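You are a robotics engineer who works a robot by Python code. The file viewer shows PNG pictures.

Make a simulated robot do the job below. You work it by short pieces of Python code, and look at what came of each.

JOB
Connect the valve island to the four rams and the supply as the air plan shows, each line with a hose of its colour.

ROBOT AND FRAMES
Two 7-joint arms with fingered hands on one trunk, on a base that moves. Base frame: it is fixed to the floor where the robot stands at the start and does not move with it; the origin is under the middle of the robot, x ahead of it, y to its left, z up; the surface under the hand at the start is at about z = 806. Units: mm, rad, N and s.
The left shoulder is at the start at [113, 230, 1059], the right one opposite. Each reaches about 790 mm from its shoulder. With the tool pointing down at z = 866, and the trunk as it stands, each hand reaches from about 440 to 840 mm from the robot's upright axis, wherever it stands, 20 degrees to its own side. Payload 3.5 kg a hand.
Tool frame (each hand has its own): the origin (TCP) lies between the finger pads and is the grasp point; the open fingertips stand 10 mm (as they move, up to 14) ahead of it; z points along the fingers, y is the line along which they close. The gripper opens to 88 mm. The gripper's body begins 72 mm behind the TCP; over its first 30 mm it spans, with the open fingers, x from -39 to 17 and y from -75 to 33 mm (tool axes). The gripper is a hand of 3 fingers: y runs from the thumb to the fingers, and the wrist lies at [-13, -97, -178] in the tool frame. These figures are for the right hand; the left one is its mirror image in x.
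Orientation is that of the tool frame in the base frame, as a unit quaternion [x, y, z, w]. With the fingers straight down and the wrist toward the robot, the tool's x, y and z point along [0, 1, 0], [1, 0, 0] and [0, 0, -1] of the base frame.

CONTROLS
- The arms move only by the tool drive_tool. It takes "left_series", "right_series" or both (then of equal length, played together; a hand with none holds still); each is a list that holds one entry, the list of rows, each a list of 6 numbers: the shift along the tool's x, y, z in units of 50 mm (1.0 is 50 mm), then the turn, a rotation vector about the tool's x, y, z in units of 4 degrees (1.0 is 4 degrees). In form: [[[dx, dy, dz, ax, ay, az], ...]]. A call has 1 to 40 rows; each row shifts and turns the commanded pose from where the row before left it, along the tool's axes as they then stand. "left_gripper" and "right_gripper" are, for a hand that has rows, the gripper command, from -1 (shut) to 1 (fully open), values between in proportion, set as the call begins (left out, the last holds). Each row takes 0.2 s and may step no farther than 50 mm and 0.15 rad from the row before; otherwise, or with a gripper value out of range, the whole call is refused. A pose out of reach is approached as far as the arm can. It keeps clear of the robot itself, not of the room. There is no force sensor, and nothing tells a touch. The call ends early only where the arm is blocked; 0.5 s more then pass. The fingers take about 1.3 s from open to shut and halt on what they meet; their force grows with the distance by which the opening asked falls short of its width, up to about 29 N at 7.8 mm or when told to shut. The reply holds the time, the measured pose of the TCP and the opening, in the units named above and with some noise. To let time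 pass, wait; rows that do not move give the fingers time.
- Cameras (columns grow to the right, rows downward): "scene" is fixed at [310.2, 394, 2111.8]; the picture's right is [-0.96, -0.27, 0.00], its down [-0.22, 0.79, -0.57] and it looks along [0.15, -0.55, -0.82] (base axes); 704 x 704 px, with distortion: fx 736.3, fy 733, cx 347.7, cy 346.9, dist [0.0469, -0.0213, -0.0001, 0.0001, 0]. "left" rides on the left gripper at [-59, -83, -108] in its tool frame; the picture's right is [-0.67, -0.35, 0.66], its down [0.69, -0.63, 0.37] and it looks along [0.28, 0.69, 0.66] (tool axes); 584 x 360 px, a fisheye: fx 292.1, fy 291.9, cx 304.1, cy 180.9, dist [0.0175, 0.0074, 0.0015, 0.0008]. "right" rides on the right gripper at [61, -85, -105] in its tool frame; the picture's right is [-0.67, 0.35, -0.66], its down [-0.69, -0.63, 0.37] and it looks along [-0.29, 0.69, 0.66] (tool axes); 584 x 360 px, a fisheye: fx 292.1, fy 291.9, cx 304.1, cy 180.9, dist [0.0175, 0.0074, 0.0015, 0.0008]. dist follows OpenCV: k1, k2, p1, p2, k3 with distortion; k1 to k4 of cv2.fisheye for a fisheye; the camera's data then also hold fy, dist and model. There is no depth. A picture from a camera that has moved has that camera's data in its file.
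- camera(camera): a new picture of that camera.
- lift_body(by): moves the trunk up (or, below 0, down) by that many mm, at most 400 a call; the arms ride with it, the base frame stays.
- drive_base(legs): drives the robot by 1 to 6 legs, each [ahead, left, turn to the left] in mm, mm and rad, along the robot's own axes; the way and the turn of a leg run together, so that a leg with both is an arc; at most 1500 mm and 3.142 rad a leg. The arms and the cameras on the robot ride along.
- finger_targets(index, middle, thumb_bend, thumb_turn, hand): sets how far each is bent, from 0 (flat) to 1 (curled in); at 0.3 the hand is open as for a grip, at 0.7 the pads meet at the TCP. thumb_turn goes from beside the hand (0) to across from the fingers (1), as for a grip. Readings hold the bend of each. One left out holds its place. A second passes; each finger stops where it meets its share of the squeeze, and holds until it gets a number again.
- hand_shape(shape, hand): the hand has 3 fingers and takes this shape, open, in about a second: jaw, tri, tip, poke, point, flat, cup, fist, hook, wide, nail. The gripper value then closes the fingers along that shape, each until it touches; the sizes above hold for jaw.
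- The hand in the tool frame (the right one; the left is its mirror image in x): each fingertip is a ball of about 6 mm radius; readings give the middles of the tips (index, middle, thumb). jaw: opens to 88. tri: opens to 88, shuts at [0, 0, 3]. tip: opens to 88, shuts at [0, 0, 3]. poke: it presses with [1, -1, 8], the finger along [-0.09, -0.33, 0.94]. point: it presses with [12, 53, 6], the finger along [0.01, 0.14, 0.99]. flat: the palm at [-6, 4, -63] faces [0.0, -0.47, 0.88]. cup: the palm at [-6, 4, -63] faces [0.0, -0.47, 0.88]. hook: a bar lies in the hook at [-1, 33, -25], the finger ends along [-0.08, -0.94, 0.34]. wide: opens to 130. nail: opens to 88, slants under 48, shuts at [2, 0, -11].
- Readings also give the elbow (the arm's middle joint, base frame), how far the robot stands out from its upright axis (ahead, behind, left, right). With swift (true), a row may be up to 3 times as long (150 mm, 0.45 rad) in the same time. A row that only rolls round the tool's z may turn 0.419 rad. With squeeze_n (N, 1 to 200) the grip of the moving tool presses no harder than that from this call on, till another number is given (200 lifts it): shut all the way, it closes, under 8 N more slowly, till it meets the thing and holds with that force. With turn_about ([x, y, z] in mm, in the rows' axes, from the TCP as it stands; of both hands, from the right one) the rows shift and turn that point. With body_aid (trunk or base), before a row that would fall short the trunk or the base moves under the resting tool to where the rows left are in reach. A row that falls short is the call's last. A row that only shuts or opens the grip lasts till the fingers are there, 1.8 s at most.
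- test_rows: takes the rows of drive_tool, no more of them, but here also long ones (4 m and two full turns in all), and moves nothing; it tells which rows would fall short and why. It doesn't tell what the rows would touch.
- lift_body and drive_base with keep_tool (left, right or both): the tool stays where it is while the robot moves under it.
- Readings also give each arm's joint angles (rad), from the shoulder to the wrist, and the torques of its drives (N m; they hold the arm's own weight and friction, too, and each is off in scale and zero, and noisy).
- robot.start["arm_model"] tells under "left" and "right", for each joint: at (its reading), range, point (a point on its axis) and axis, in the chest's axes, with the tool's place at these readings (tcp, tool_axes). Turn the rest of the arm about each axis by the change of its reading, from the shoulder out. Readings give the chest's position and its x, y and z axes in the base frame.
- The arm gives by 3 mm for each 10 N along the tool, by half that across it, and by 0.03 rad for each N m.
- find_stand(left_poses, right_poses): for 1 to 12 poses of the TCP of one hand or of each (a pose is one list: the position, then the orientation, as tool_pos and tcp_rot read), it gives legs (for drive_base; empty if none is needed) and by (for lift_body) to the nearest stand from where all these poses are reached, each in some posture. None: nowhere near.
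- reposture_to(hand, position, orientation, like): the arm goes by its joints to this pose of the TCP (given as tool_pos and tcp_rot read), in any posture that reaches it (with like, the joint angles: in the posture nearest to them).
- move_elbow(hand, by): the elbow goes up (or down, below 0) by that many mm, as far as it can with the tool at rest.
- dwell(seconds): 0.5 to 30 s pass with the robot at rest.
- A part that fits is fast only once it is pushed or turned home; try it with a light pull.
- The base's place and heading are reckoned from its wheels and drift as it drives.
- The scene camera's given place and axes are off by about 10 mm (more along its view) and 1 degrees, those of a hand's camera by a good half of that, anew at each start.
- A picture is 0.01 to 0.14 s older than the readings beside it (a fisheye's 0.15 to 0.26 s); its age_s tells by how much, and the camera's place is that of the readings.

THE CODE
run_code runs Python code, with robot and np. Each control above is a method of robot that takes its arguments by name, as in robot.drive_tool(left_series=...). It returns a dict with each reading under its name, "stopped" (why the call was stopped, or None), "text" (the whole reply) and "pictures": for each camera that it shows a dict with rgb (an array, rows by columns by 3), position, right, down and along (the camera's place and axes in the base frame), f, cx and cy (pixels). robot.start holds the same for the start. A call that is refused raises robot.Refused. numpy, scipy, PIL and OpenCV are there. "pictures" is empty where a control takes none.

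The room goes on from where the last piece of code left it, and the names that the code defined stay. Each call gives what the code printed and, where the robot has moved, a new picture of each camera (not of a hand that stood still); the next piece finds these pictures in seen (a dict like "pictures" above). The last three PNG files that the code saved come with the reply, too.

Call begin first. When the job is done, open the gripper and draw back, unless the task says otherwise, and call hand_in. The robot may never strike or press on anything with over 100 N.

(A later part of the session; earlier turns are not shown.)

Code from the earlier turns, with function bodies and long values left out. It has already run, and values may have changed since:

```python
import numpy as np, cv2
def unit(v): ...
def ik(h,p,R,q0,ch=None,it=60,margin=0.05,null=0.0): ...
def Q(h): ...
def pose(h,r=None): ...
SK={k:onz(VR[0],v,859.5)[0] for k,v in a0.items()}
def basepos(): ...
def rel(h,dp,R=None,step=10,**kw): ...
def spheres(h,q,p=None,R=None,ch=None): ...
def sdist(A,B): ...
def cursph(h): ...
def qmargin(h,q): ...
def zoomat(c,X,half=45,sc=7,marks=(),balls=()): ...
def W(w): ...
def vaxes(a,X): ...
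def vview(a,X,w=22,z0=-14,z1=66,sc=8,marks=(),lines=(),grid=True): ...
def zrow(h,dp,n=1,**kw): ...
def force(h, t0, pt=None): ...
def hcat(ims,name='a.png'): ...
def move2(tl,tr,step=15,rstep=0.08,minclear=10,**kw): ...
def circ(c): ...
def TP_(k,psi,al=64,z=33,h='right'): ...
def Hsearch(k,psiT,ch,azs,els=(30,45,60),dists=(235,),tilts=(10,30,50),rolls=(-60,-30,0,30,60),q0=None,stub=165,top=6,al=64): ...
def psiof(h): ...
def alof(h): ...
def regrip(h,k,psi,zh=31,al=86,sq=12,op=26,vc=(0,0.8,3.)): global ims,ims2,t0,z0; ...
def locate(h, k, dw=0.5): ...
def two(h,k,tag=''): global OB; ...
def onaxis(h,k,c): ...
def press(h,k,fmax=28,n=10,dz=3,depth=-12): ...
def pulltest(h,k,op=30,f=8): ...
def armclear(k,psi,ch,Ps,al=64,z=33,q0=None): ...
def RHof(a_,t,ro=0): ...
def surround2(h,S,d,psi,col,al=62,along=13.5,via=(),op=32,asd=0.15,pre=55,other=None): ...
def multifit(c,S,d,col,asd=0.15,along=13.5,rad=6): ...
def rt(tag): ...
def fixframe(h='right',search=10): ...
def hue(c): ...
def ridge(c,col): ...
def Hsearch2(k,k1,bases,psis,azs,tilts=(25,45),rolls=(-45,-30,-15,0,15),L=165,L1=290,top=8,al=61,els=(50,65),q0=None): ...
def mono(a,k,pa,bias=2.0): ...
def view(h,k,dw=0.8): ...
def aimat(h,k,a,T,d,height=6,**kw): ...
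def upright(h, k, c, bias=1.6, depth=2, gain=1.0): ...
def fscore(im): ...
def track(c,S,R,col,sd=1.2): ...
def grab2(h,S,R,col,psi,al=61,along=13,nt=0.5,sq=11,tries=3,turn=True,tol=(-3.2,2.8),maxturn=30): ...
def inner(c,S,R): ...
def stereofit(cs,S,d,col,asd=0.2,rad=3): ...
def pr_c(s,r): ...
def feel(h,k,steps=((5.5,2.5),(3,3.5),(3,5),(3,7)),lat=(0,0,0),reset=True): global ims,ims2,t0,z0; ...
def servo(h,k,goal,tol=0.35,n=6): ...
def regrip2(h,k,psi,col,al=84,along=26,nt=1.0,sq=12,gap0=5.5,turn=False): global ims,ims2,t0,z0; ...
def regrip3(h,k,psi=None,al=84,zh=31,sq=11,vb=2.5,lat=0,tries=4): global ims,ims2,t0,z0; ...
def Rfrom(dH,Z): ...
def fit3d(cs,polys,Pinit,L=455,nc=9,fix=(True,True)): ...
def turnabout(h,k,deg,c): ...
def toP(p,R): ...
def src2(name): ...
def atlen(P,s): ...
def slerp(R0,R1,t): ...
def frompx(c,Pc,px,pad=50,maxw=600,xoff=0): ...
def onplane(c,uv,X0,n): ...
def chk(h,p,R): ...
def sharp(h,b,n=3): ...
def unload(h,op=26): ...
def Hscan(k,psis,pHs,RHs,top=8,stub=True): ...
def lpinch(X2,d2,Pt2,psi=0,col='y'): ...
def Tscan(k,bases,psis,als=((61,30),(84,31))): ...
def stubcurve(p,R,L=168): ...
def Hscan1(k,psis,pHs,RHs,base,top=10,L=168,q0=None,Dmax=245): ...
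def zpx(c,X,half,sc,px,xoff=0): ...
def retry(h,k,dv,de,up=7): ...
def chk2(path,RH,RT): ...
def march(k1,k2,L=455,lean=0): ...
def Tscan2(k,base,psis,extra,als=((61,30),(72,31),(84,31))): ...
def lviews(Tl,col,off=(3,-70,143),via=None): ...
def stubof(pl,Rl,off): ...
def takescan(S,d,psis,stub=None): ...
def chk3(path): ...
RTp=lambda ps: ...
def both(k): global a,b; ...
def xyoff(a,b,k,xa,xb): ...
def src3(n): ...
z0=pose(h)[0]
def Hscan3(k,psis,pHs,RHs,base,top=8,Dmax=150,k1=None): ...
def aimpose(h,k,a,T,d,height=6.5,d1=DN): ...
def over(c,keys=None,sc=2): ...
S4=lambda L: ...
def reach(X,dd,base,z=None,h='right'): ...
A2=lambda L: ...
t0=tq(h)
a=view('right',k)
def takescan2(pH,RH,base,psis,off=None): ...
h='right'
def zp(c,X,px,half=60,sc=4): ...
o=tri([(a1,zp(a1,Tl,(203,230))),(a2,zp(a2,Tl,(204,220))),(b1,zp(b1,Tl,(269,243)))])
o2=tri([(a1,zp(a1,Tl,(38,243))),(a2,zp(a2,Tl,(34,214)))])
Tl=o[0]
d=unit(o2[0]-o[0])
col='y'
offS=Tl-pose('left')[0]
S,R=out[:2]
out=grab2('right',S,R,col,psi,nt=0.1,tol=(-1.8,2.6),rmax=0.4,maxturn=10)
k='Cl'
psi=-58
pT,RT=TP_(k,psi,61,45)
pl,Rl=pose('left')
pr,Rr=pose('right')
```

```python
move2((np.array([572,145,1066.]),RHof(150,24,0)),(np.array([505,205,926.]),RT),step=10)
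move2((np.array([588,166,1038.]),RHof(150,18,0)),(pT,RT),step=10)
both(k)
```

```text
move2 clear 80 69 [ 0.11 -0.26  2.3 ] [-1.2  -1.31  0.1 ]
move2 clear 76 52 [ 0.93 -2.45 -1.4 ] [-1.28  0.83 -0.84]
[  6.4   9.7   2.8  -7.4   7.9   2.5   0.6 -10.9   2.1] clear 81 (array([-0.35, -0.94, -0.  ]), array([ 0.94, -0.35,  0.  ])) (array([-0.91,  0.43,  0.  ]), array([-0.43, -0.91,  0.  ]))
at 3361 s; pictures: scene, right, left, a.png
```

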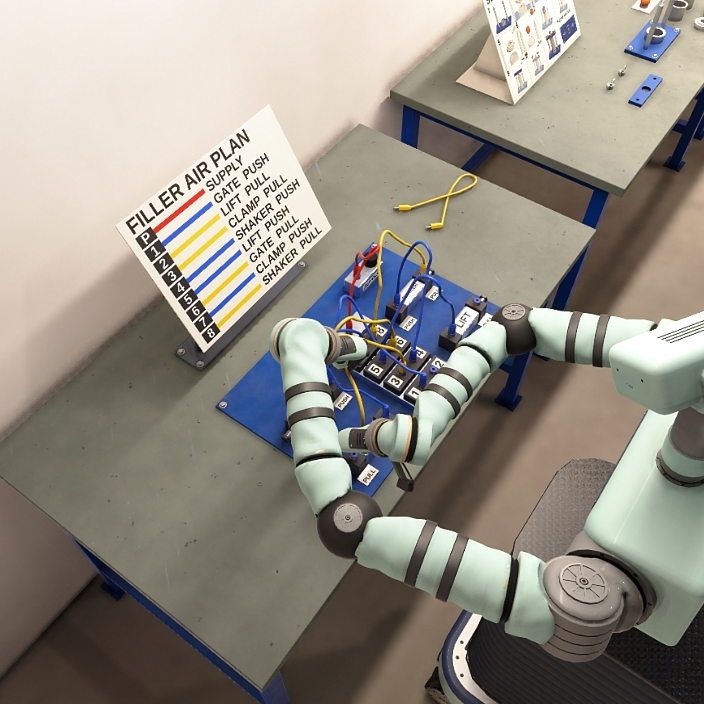

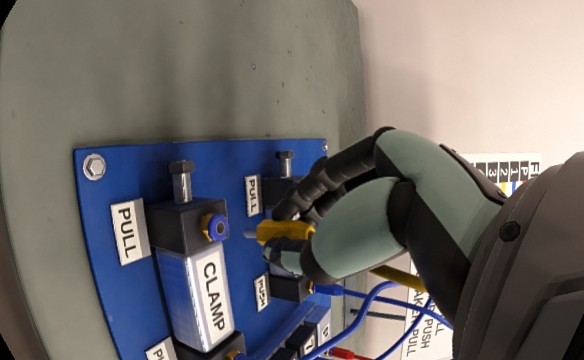

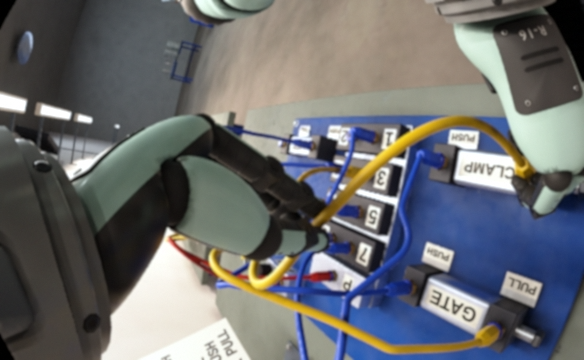

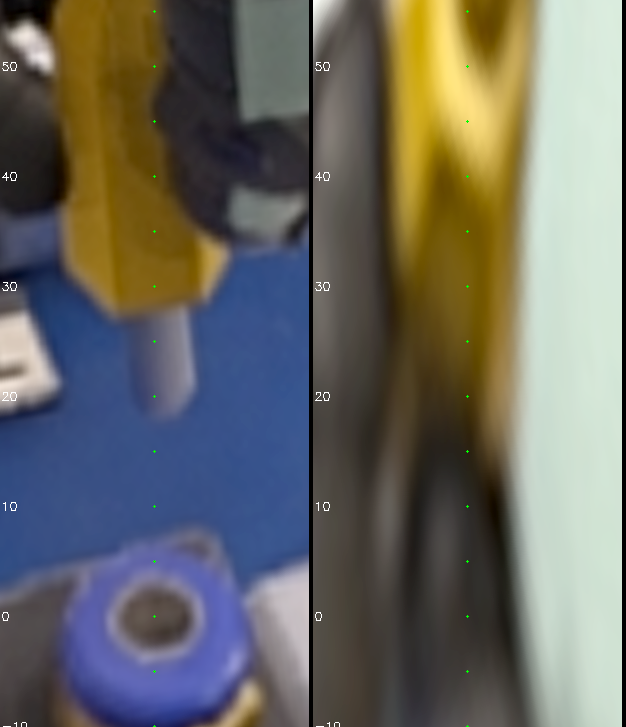

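```python
hcat([vview(a,SK[k],z1=80,z0=-10,w=20,sc=10)])
```

```text
at 3361 s; pictures: a.png
```

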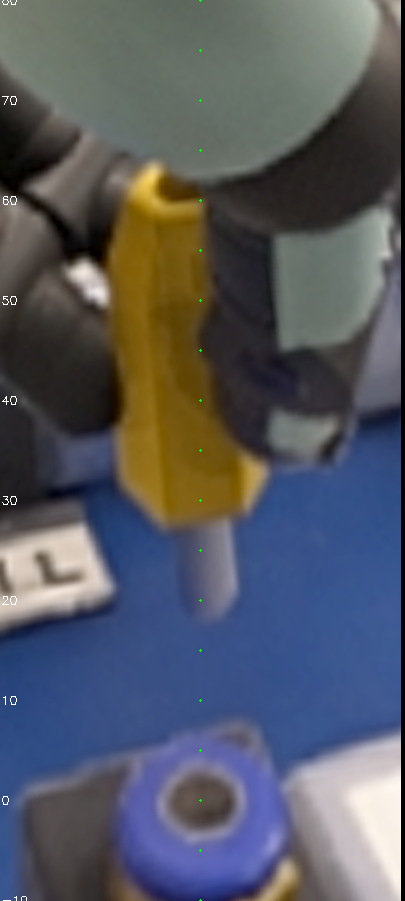

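```python
T,d=mono(a,k,(0.9,21.3,-2.2,61.8),bias=0)
print(T-SK[k],d)
```

```text
mono tip [ 0.33 -1.31 17.95] d [-0.02 -0.07 -1.  ] centre off plane 0.5
[ 0.33 -1.31 17.95] [-0.02 -0.07 -1.  ]
at 3361 s; pictures: none, as the robot has not moved
```

```python
rel('left',[0,0,-12])
aimat(h,k,a,T,d,7)
both(k)
hcat([vview(a,SK[k],z1=66,z0=-10,w=18,sc=11)])
```

```text
left at [ 588.37  165.05 1024.8 ] err [-0.56  1.5   0.2 ] rot 0.1 w 0.0 margin 0.38
[  6.4   9.7   2.8  -7.4   7.9   2.5   0.3 -11.2   2.5] clear 87 (array([-0.29, -0.96, -0.  ]), array([ 0.96, -0.29,  0.  ])) (array([-0.91,  0.41,  0.  ]), array([-0.41, -0.91,  0.  ]))
at 3365 s; pictures: scene, right, left, a.png
```

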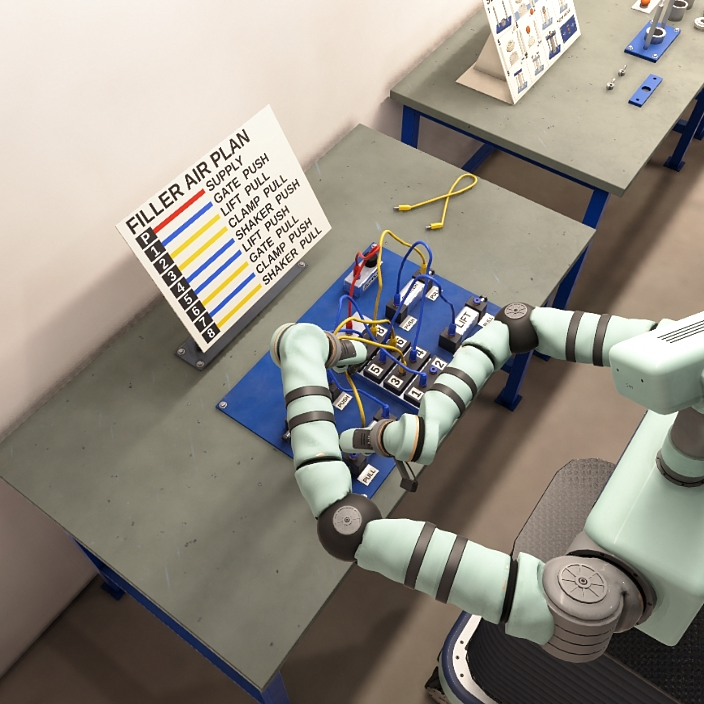

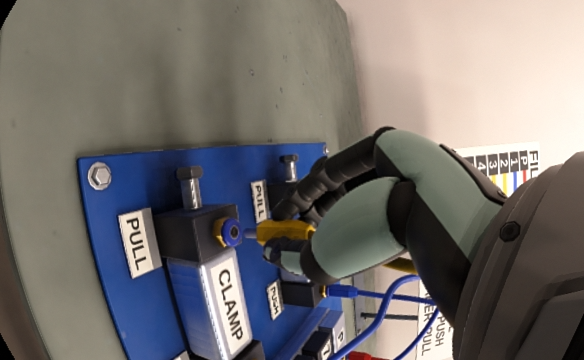

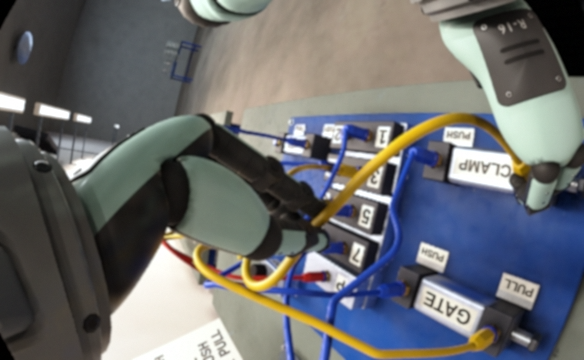

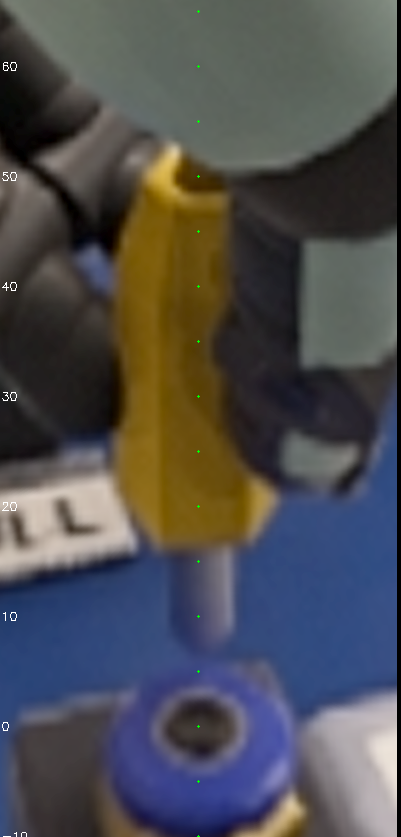

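```python
import dis,io,contextlib
def brief(f):
    out=[]
    for i in dis.get_instructions(f):
        if i.opname in ('RESUME','PUSH_NULL','PRECALL','CACHE','POP_TOP','COPY_FREE_VARS','MAKE_CELL'): continue
        s=i.argrepr if i.argrepr else i.opname[:8]
        if i.opname.startswith('STORE'): s='->'+s+';'
        if i.opname.startswith('CALL'): s='()'
        if i.opname.startswith('BINARY_SUBSCR'): s='[]'
        out.append(s.replace('NULL + ','').replace('NULL|self + ',''))
    print(f.__name__,':',' '.join(out))
for f_ in (servo,feel,mono,aimat,press,pulltest,regrip3,view): brief(f_)
```

```text
servo : range + NULL n () GET_ITER to L3 ->i; view + NULL h, k 0.5 () ->c, goal; c 'fp' [] - ->e; np linalg norm + NULL|self e None 2 BINARY_S () tol bool(<) to L2 abs + NULL e 2 [] () 1.2 bool(<) to L2 to L4 zrow + NULL h, e BUILD_LI (0.7, 0.7, 0.8) LIST_EXT * 1 () to L1 END_FOR print + NULL 'servo' i e UNARY_NE () c RETURN_V
feel : reset TO_BOOL to L1 BUILD_LI ->ims; BUILD_LI ->ims2; tq + NULL h () ->t0; pose + NULL h () 0 [] ->z0; BUILD_LI ->L; enumerate + NULL steps () GET_ITER to L6 UNPACK_S ->i; UNPACK_S ->dz, fm; zrow + NULL h np array + NULL|self 0 0 dz UNARY_NE BUILD_LI () i 0 bool(==) to L3 np asarray + NULL|self lat () to L4 0 + max + NULL 2 int + NULL dz 2 / () () () locate + NULL h, k () ->c; force + NULL h t0 () ->F; print + NULL 'dp' pose + NULL h () 0 [] z0 - 'F' F round + NULL|self 1 () c 'tips' [] None None BUILD_SL 1 BUILD_TU [] () L append + NULL|self vview + NULL c SK k [] 50 -12 12 10 ('z1', 'z0', 'w', 'sc') () () F 2 [] fm bool(>) to L5 to L2 to L7 END_FOR hcat + NULL L () c F BUILD_TU RETURN_V
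mono : own_axis + NULL a SK k [] pa () UNPACK_S ->T, d; T, bias unit + NULL T, a 'position' [] - () * - d BUILD_TU RETURN_V
aimat : a 'fp' [] pose + NULL h () 0 [] - ->off; aim + NULL h, T off - d SK k [] 0 0 height BUILD_LI + off - BUILD_TU BUILD_MA kw DICT_MER () RETURN_V
press : BUILD_LI ->log; 0 ->Fp; range + NULL n () GET_ITER to L3 ->i; force + NULL h t0 () ->F; zrow + NULL h, F 0 [] 0.15 * F 1 [] 0.15 * dz UNARY_NE BUILD_LI 2 () upd + NULL robot dwell + NULL|self 0.5 ('seconds',) () () force + NULL h t0 () ->F; pose + NULL h () 0 [] 2 [] z0 2 [] - ->z; log append + NULL|self '%.1f/%.0fN(%.0f,%.0f)' z, F 2 [] F 0 [] F 1 [] BUILD_TU % () F 2 [] fmax bool(>) to L2 z, depth bool(<) to L2 to L1 to L4 END_FOR print + NULL 'press' log () two + NULL h, k 'pressed' () RETURN_V
pulltest : force + NULL h t0 () ->F; zrow + NULL h 0 0 F 2 [] 1.7 / BUILD_LI 4 () upd + NULL robot dwell + NULL|self 0.5 ('seconds',) () () force + NULL h t0 () ->F; pose + NULL h () 0 [] 2 [] ->za; '%.1fN' F 2 [] % BUILD_LI ->log; range + NULL 3 () GET_ITER to L3 ->i; zrow + NULL h 0 0 np clip + NULL|self F 2 [] f + 1.7 / 1 5 () BUILD_LI 2 () upd + NULL robot dwell + NULL|self 0.5 ('seconds',) () () force + NULL h t0 () ->F, log; append + NULL|self '%.1f/%.1fN' pose + NULL h () 0 [] 2 [] za - F 2 [] BUILD_TU % () F 2 [] f UNARY_NE 1.5 + bool(<) to L2 to L1 to L4 END_FOR print + NULL 'pull' log () two + NULL h, k 'pull' () UNPACK_S ->c, F; zrow + NULL h 0 0 F 2 [] 1.9 / BUILD_LI 2 () drive + NULL h 0 BUILD_LI 6 * BUILD_LI 2 * W + NULL op () 200 ('grip', 'squeeze_n') () two + NULL h, k 'open' () RETURN_V
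regrip3 : locate + NULL h, k () ->c, psi; to L1 c 'fR' [] to L2 graspR + NULL h DN az + NULL psi () al 1 () ->Rv; SK k [] 0 0 zh BUILD_LI + Rv MT h [] 0 [] @ + ->cam; unit + NULL SK k [] cam - BUILD_LI (1, 1, 0) LIST_EXT * () ->v; np cross + NULL|self v UP () ->e; unit + NULL Rv None None BUILD_SL 0 BUILD_TU [] UNARY_NE BUILD_LI (1, 1, 0) LIST_EXT * () h 'right' bool(==) to L3 1 to L4 -1 * ->m; SK k [] 0 0 zh BUILD_LI + vb, v * + lat, e * + Rv CEN @ - ->pg; BUILD_LI ->ims; BUILD_LI ->ims2; psi to L5 goto_f + NULL h, c pg, Rv 4 0.06 True ('step', 'rstep', 'quiet') () range + NULL tries () GET_ITER EXTENDED to L12 ->j; range + NULL 4 () GET_ITER to L9 ->i; locate + NULL h, k () ->c, pg; c 'fp' [] - ->er; np linalg norm + NULL|self er None 2 BINARY_S () 0.7 bool(<) to L8 abs + NULL er 2 [] () 1.3 bool(<) to L8 to L10 zrow + NULL h er 0.8 * 1 () to L7 END_FOR ims append + NULL|self vview + NULL c SK k [] 48 16 6 ('z1', 'w', 'sc') () () tq + NULL h () ->t0; pose + NULL h () 0 [] ->z0; drive + NULL h 0 BUILD_LI 6 * BUILD_LI -1 sq ('grip', 'squeeze_n') () two + NULL h, k 'shut' () UNPACK_S ->c2; ->F; c2 'tips' [] ->t; t (0, 1) [] t (1, 1) [] - ->df; abs + NULL df () 4.5 bool(<) to L11 t (0, 1) [] t (1, 1) [] + 2 t (2, 1) [] * - 24 bool(>) to L11 c2 F BUILD_TU SWAP RETURN_V np r_ c 'fp' [] None 2 BINARY_S pg 2 [] BUILD_TU [] m np clip + NULL|self df 4 / -2.5 2.5 () * - ->pg; drive + NULL h 0 BUILD_LI 6 * BUILD_LI 2 * W + NULL 26 () ('grip',) () EXTENDED to L6 END_FOR tile + NULL ims len + NULL ims () 'a.png' () Halt + NULL 'not balanced' () RAISE_VA
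view : onsock + NULL locate + NULL h, k dw () k True ('quiet',) () RETURN_V
at 3365 s; pictures: none, as the robot has not moved
```

```python
T,d=mono(a,k,(0.4,9.8,0.1,50.5),bias=0)
e_,v_=vaxes(a,SK[k]); print(e_,v_,unit((SK[k]-a['position'])*[1,1,0]))
vd=unit((SK[k]-a['position'])*[1,1,0])
goal=a['fp']+(SK[k]+[0,0,4.5]-T)-0.6*vd
c=servo(h,k,goal)
rel('left',[0,0,-8],quiet=True)
c,F=feel(h,k)
```

```text
mono tip [ 0.42 -0.57  6.59] d [ 0.01 -0.01 -1.  ] centre off plane 0.8
[-0.29 -0.96 -0.  ] [ 0.96 -0.29  0.  ] [ 0.96 -0.29 -0.  ]
servo 2 [-0.08  0.11 -0.03]
dp [-0.55  1.18 -4.6 ] F [-0.4 -0.4  4. ] [  8.8   7.1 -11.6]
at 3370 s; pictures: scene, right, left, a.png
```

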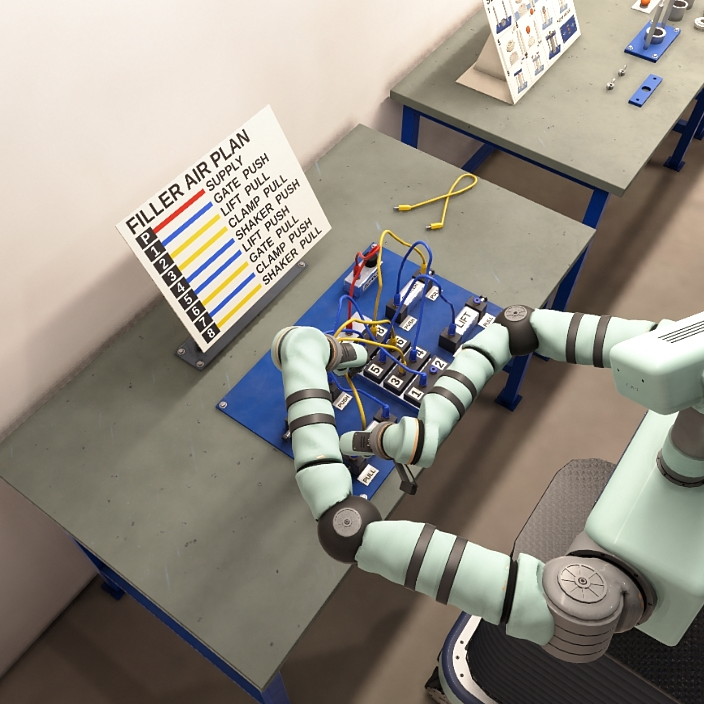

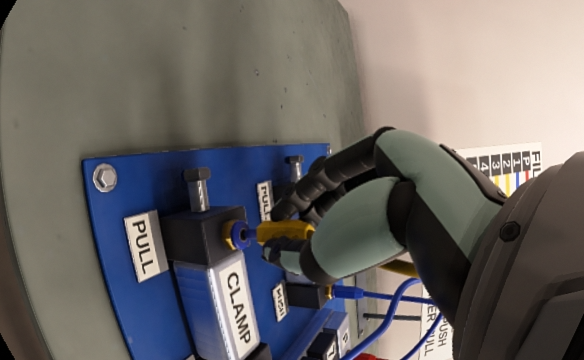

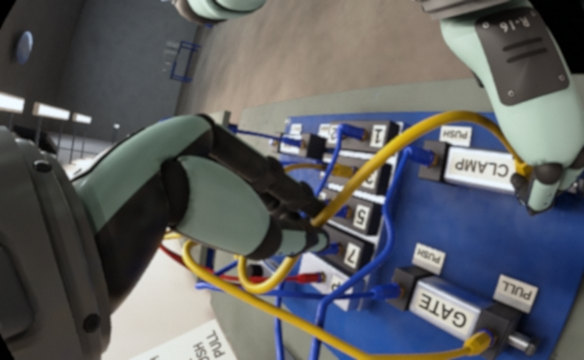

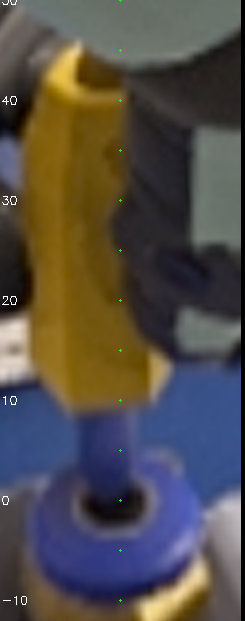

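```python
zrow(h,[0,0,2.5],2); zrow(h,-1.7*vd+0.8*e_,2)
c,F=feel(h,k,steps=((2.5,3),(3,4),(3,6),(3,7)),reset=False)
```

```text
dp [-2.9  -0.22 -5.6 ] F [-0.1  0.1  2.5] [  9.8   6.8 -10.8]
dp [-3.23 -0.77 -7.2 ] F [-1.1  0.2  7.5] [  9.2   7.1 -10.8]
at 3374 s; pictures: scene, a.png
```

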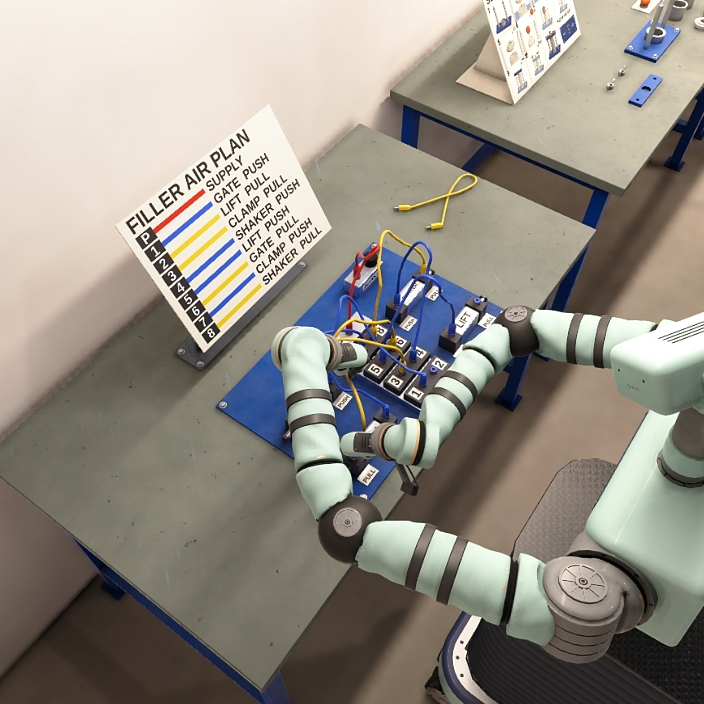

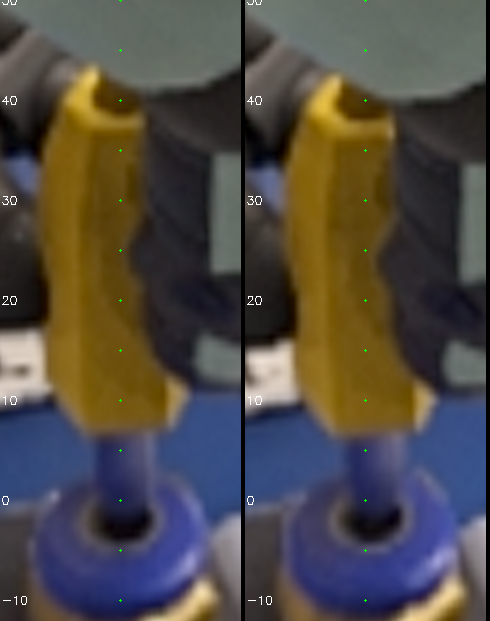

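```python
a0=view(h,k); F0=force(h,t0)
zrow(h,[0,0,4.5],2); a=view(h,k); print(F0,force(h,t0),a0['fp']-SK[k],a['fp']-SK[k],pose(h)[0]-z0)
hcat([vview(x,SK[k],z1=50,z0=-12,w=12,sc=13) for x in (a0,a)])
```

```text
[-0.73  0.7   7.21] [ 0.16 -0.34  0.16] [-3.4  -0.28 29.34] [-3.22 -1.2  30.78] [-2.34 -0.87 -5.1 ]
at 3376 s; pictures: scene, a.png
```

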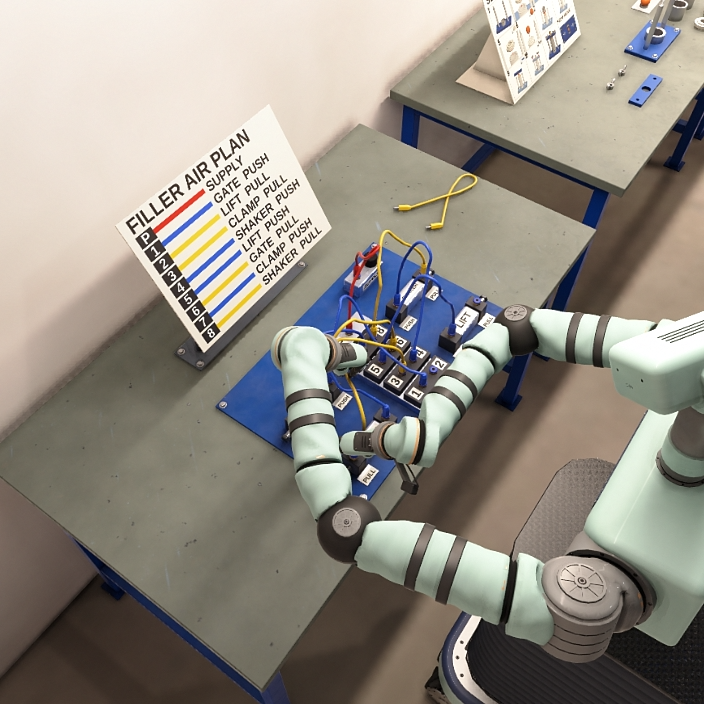

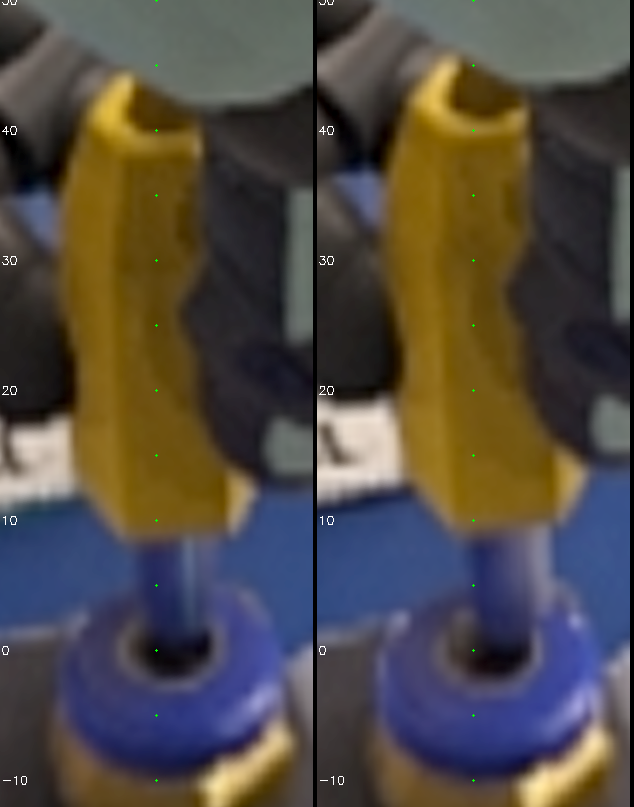

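```python
zrow(h,-1.8*vd-1.2*e_+[0,0,0.5],2)
a=view(h,k); print(a['fp']-SK[k],pose(h)[0]-z0); im0=vview(a,SK[k],z1=50,z0=-12,w=12,sc=10)
c,F=feel(h,k,steps=((3,3),(3,4),(3,6),(3,7)),reset=False)
hcat([im0,vview(c,SK[k],z1=50,z0=-12,w=12,sc=10)],'b.png')
```

```text
[-4.42 -0.08 31.51] [-2.84  0.76 -4.2 ]
dp [-3.04  1.86 -8.9 ] F [ 0.  -0.2  0.4] [ 10.    8.2 -10.8]
dp [-4.79  2.28 -9.2 ] F [-0.   0.3  4.2] [10.   8.2 -9.9]
at 3380 s; pictures: scene, right, a.png, b.png
```

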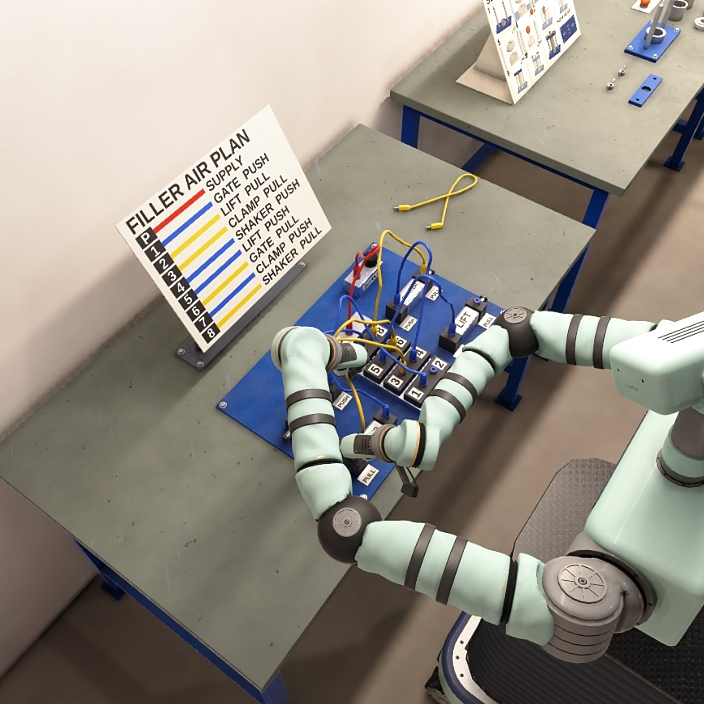

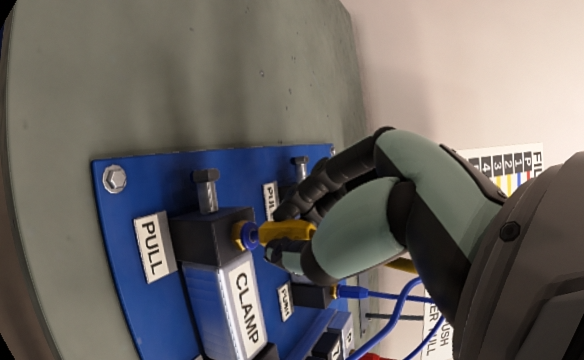

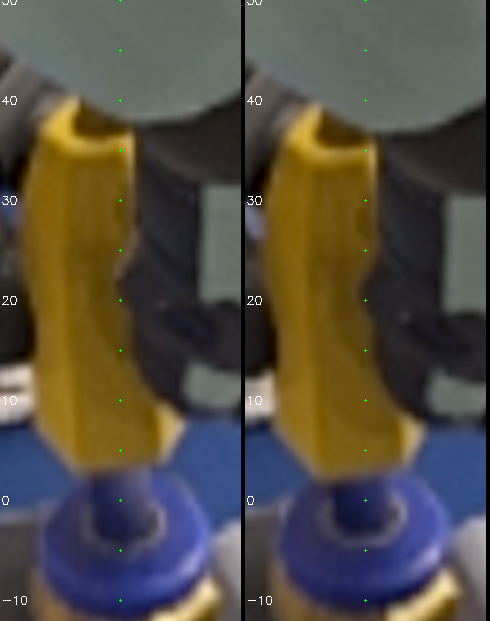

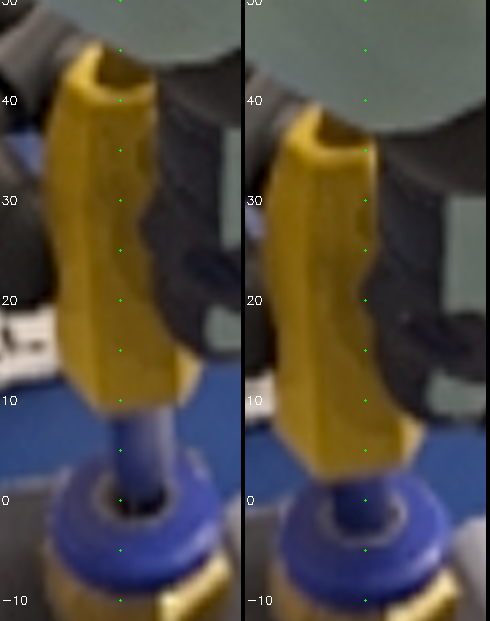

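```python
rel('left',[0,0,-7],quiet=True)
c,F=feel(h,k,steps=((1.5,7),(2,7),(2,7.5)),lat=1.8*e_+1.0*vd,reset=False)
print(c['fp']+c['fR']@circ(c)-SK[k])
```

```text
dp [-2.99  0.6  -9.8 ] F [0.3 1.3 5.3] [10.7  8.2 -9.9]
dp [ -3.44   0.65 -12.2 ] F [1.1 1.2 4.1] [  9.    6.7 -11.6]
dp [ -3.14   0.12 -12.9 ] F [0.4 0.7 6.2] [  9.    6.7 -11.6]
[-3.77 -0.63 19.2 ]
at 3384 s; pictures: scene, right, left, a.png
```

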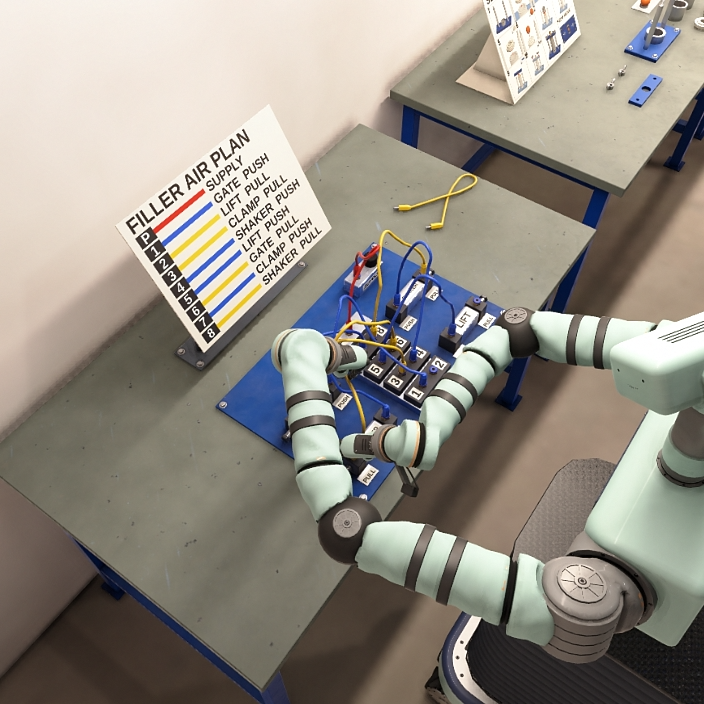

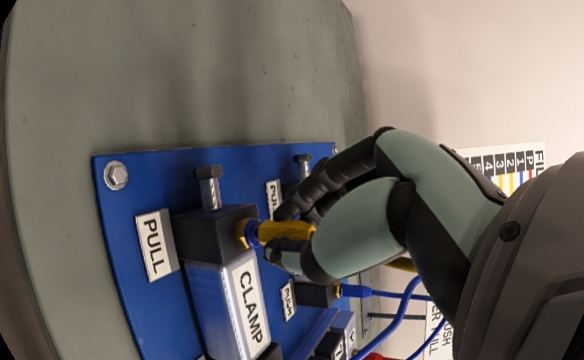

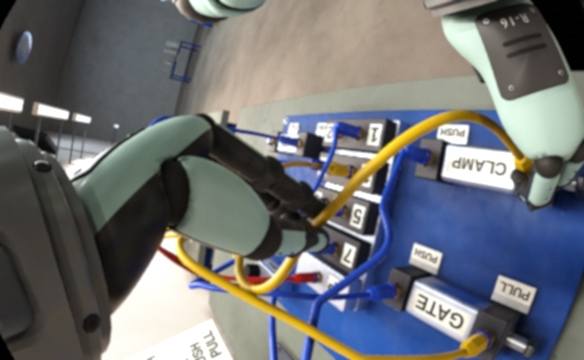

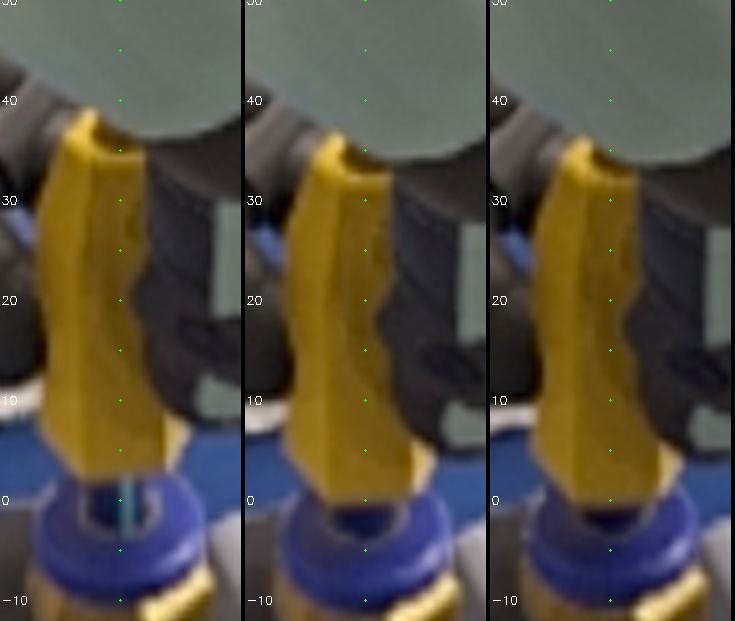

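```python
c=unload(h,op=24); im0=vview(c,SK[k],z1=50,z0=-12,w=14,sc=10)
print(psiof(pose(h)[1]) if True else '')
Tscan2(k,tuple(basepos()[0]),[-58,-50],{},als=((61,30),(80,31)))
hcat([im0])
```

```text
Traceback (most recent call last):
  File "code623", line 2, in <module>
    print(psiof(pose(h)[1]) if True else '')
          ~~~~~^^^^^^^^^^^^
  File "code219", line 2, in psiof
    Y=pose(h)[1][:,1]; return np.degrees(np.arctan2(Y[1],Y[0]))+(-90 if h=='right' else 90)
      ~~~~^^^
numpy._core._exceptions._UFuncNoLoopError: ufunc 'add' did not contain a loop with signature matching types (dtype('float64'), dtype('<U9')) -> None
at 3388 s; pictures: scene, right
```

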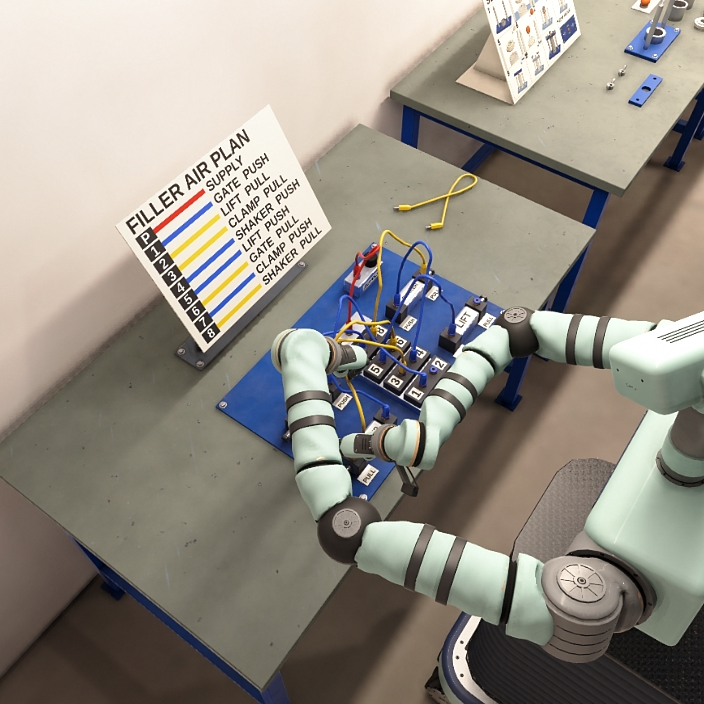

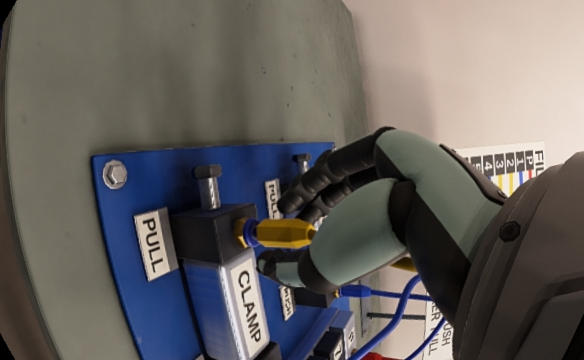

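```python
print(psiof(h),pose('left')[0])
pR,RR=TP_(k,psiof(h),80,30.5); q,e,er=ik('right',pR,RR,Q('right'),it=60,null=0.2); print(e,qmargin('right',q),sdist(spheres('right',q,pR,RR),cursph('left')))
hcat([im0])
```

```text
-58.21735100352683 [ 588.62  164.39 1009.3 ]
0.00010893249847304263 0.707928756916888 49.62945421183967
at 3388 s; pictures: a.png
```

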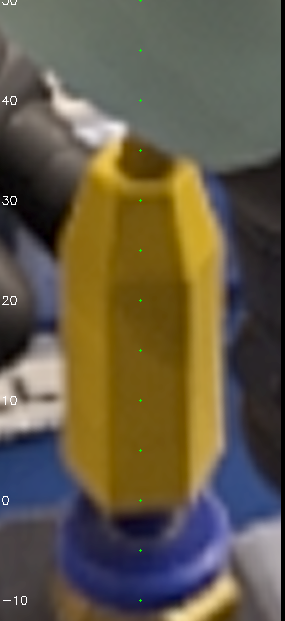

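```python
c,F=regrip3(h,k,-58,al=80,zh=30.5,sq=12,vb=1.8,lat=0)
print(F,c['fp']+c['fR']@circ(c)-SK[k],vaxes(c,SK[k]))
```

```text
shut dp [-0.07  0.19  0.  ] F [ 0.   0.4 -0.3] [  7.7   8.9   4.4  -7.1  -1.9   1.3  -1.2 -10.8   2. ]
shut dp [ 0.1  -0.28 -0.5 ] F [ 0.1 -0.2 -0.2] [  6.8   8.3   4.6  -6.9   3.8   2.5   0.1 -12.2   2. ]
shut dp [-0.25 -0.2   0.1 ] F [ 0.9 -1.7  1.4] [  8.3   7.    3.9  -7.6  -1.6   1.1  -1.2 -10.7   2.8]
shut dp [0.28 0.1  0.3 ] F [ 0.4  0.3 -0.6] [  8.1   2.2   4.4  -7.    4.    1.7  -1.3 -16.5   1.8]
[ 0.39  0.26 -0.61] [-4.18  0.95 30.38] (array([-0.21, -0.98, -0.  ]), array([ 0.98, -0.21,  0.  ]))
at 3411 s; pictures: scene, right
```

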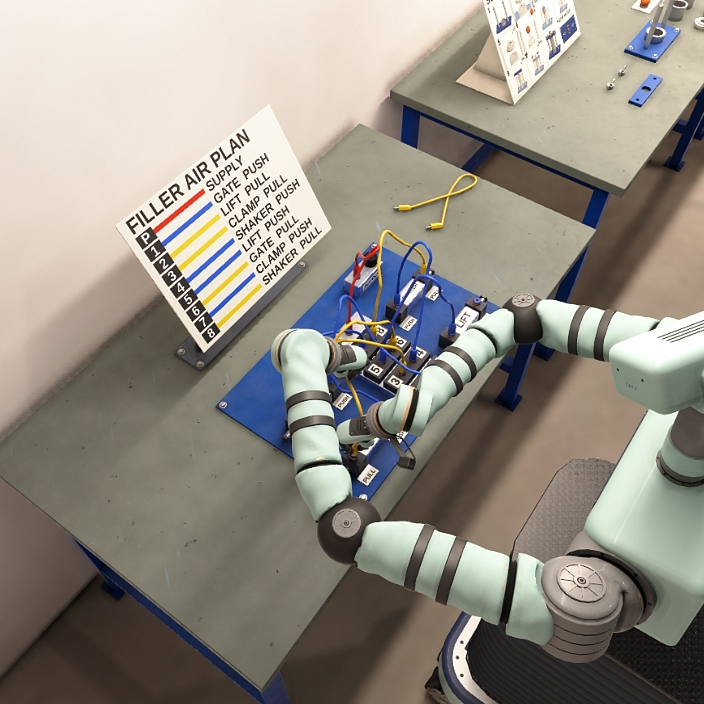

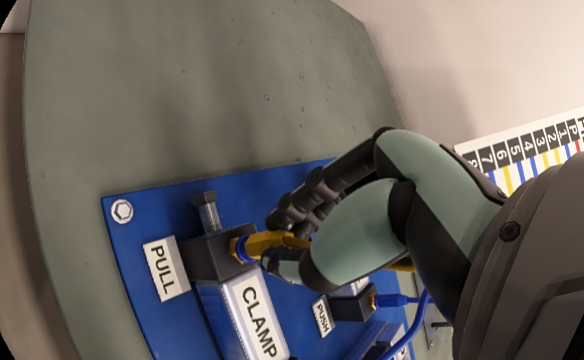

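```python
c=locate(h,k); print(c['tips'],c['fp']-SK[k],c['fp']+c['fR']@circ(c)-SK[k],force(h,t0))
hcat([vview(c,SK[k],z1=56,z0=-14,w=18,sc=10),zoomat(c,SK[k]+[0,0,15],40,8)])
```

```text
[[  8.1   2.2   4.4]
 [ -7.    4.    1.7]
 [ -1.3 -16.5   1.8]] [-0.3   4.47 32.9 ] [-4.23  0.93 30.38] [ 0.1   0.13 -0.25]
at 3411 s; pictures: scene, a.png
```

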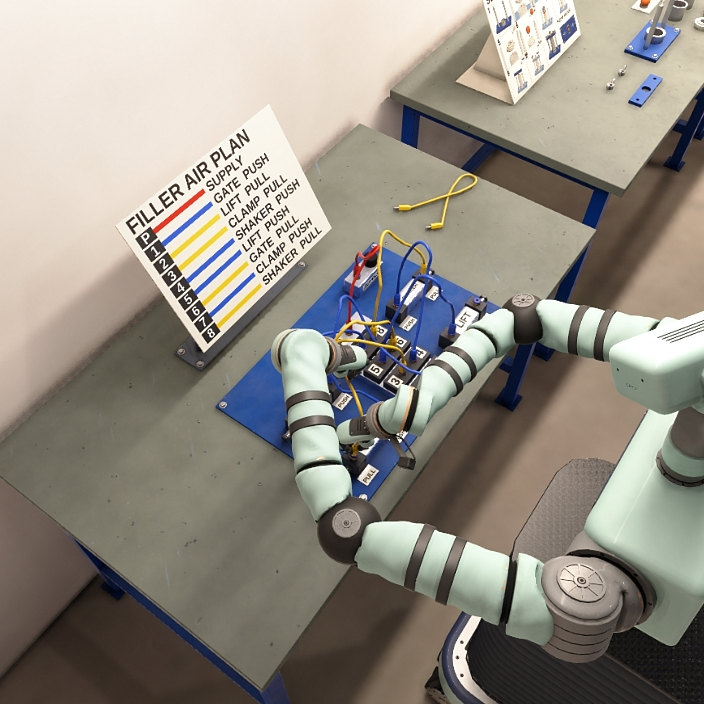

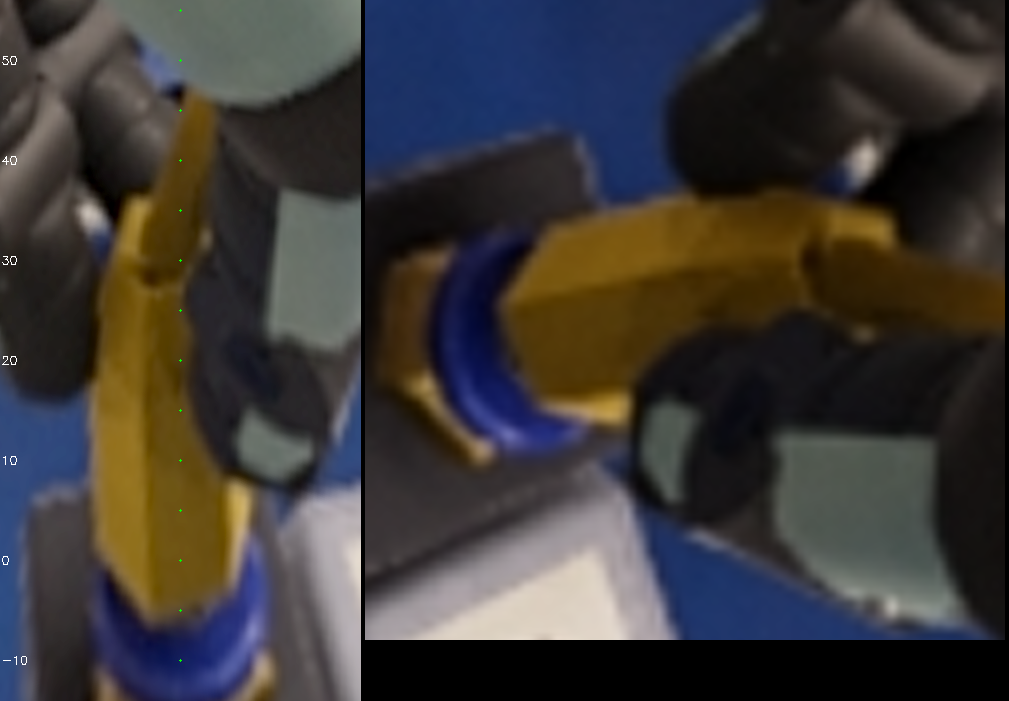

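```python
e_,v_=vaxes(c,SK[k])
zrow(h,4.2*v_+0.3*e_,3)
c=locate(h,k); print(c['tips'].ravel(),c['fp']-SK[k],c['fp']+c['fR']@circ(c)-SK[k],force(h,t0))
hcat([vview(c,SK[k],z1=56,z0=-14,w=18,sc=10)])
```

```text
[  8.1   2.2   4.4  -6.4   3.5   3.    0.4 -15.4   2. ] [ 1.68  3.49 32.84] [-2.18  0.59 29.72] [-1.49 -0.27  2.31]
at 3413 s; pictures: scene, a.png
```

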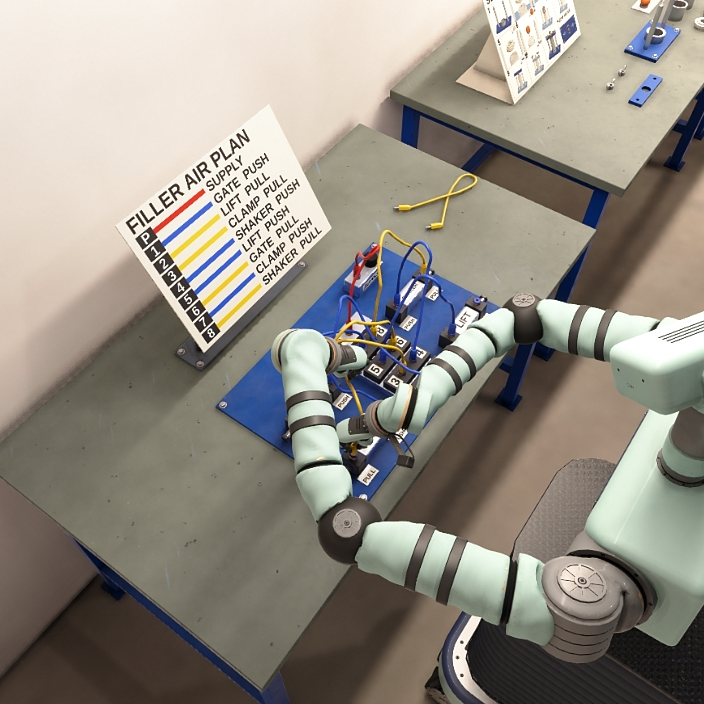

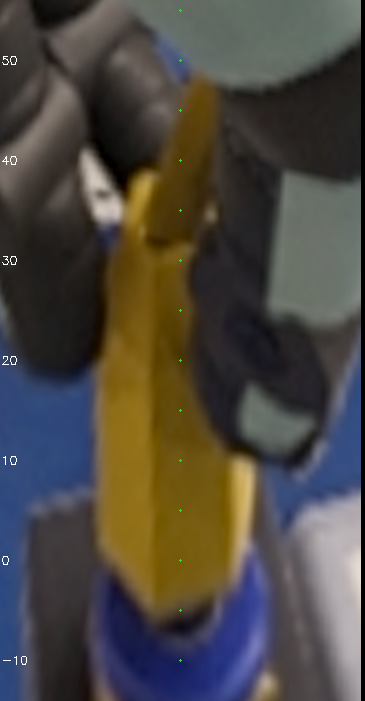

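```python
ims=[];ims2=[]
out=press(h,k,fmax=20,depth=-9)
```

```text
press ['-0.8/6N(-1,0)', '-2.3/9N(-2,-0)', '-4.0/11N(0,1)', '-7.4/10N(0,1)', '-9.9/11N(-2,2)']
pressed dp [ 2.39 -1.57 -9.9 ] F [-1.8  2.4 11.3] [  6.7   1.4   2.9  -6.4   5.3   3.    0.1 -14.1   2.3]
at 3420 s; pictures: scene, right
```

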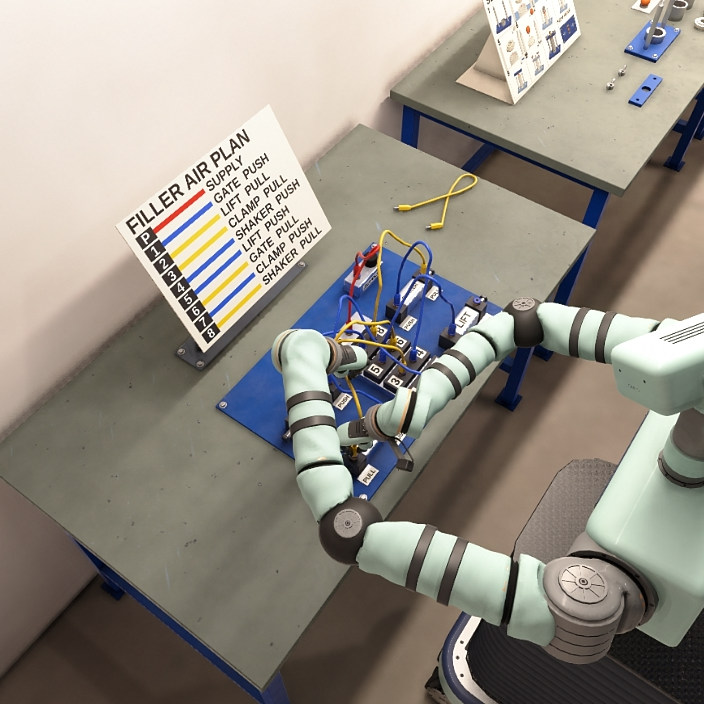

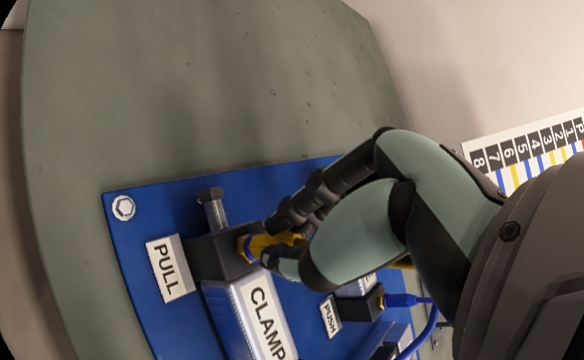

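```python
c=locate(h,k); i1=vview(c,SK[k],z1=56,z0=-14,w=18,sc=9)
out=press(h,k,fmax=17,depth=-13,n=3,dz=2.5)
c=locate(h,k); i2=vview(c,SK[k],z1=56,z0=-14,w=18,sc=9); hcat([i1,i2])
```

```text
press ['-13.1/14N(-3,2)']
pressed dp [  1.39  -0.87 -13.1 ] F [-2.2  2.1 13.2] [  6.7   1.4   2.9  -6.4   5.3   3.   -0.3 -15.5   1.7]
at 3422 s; pictures: scene, a.png
```

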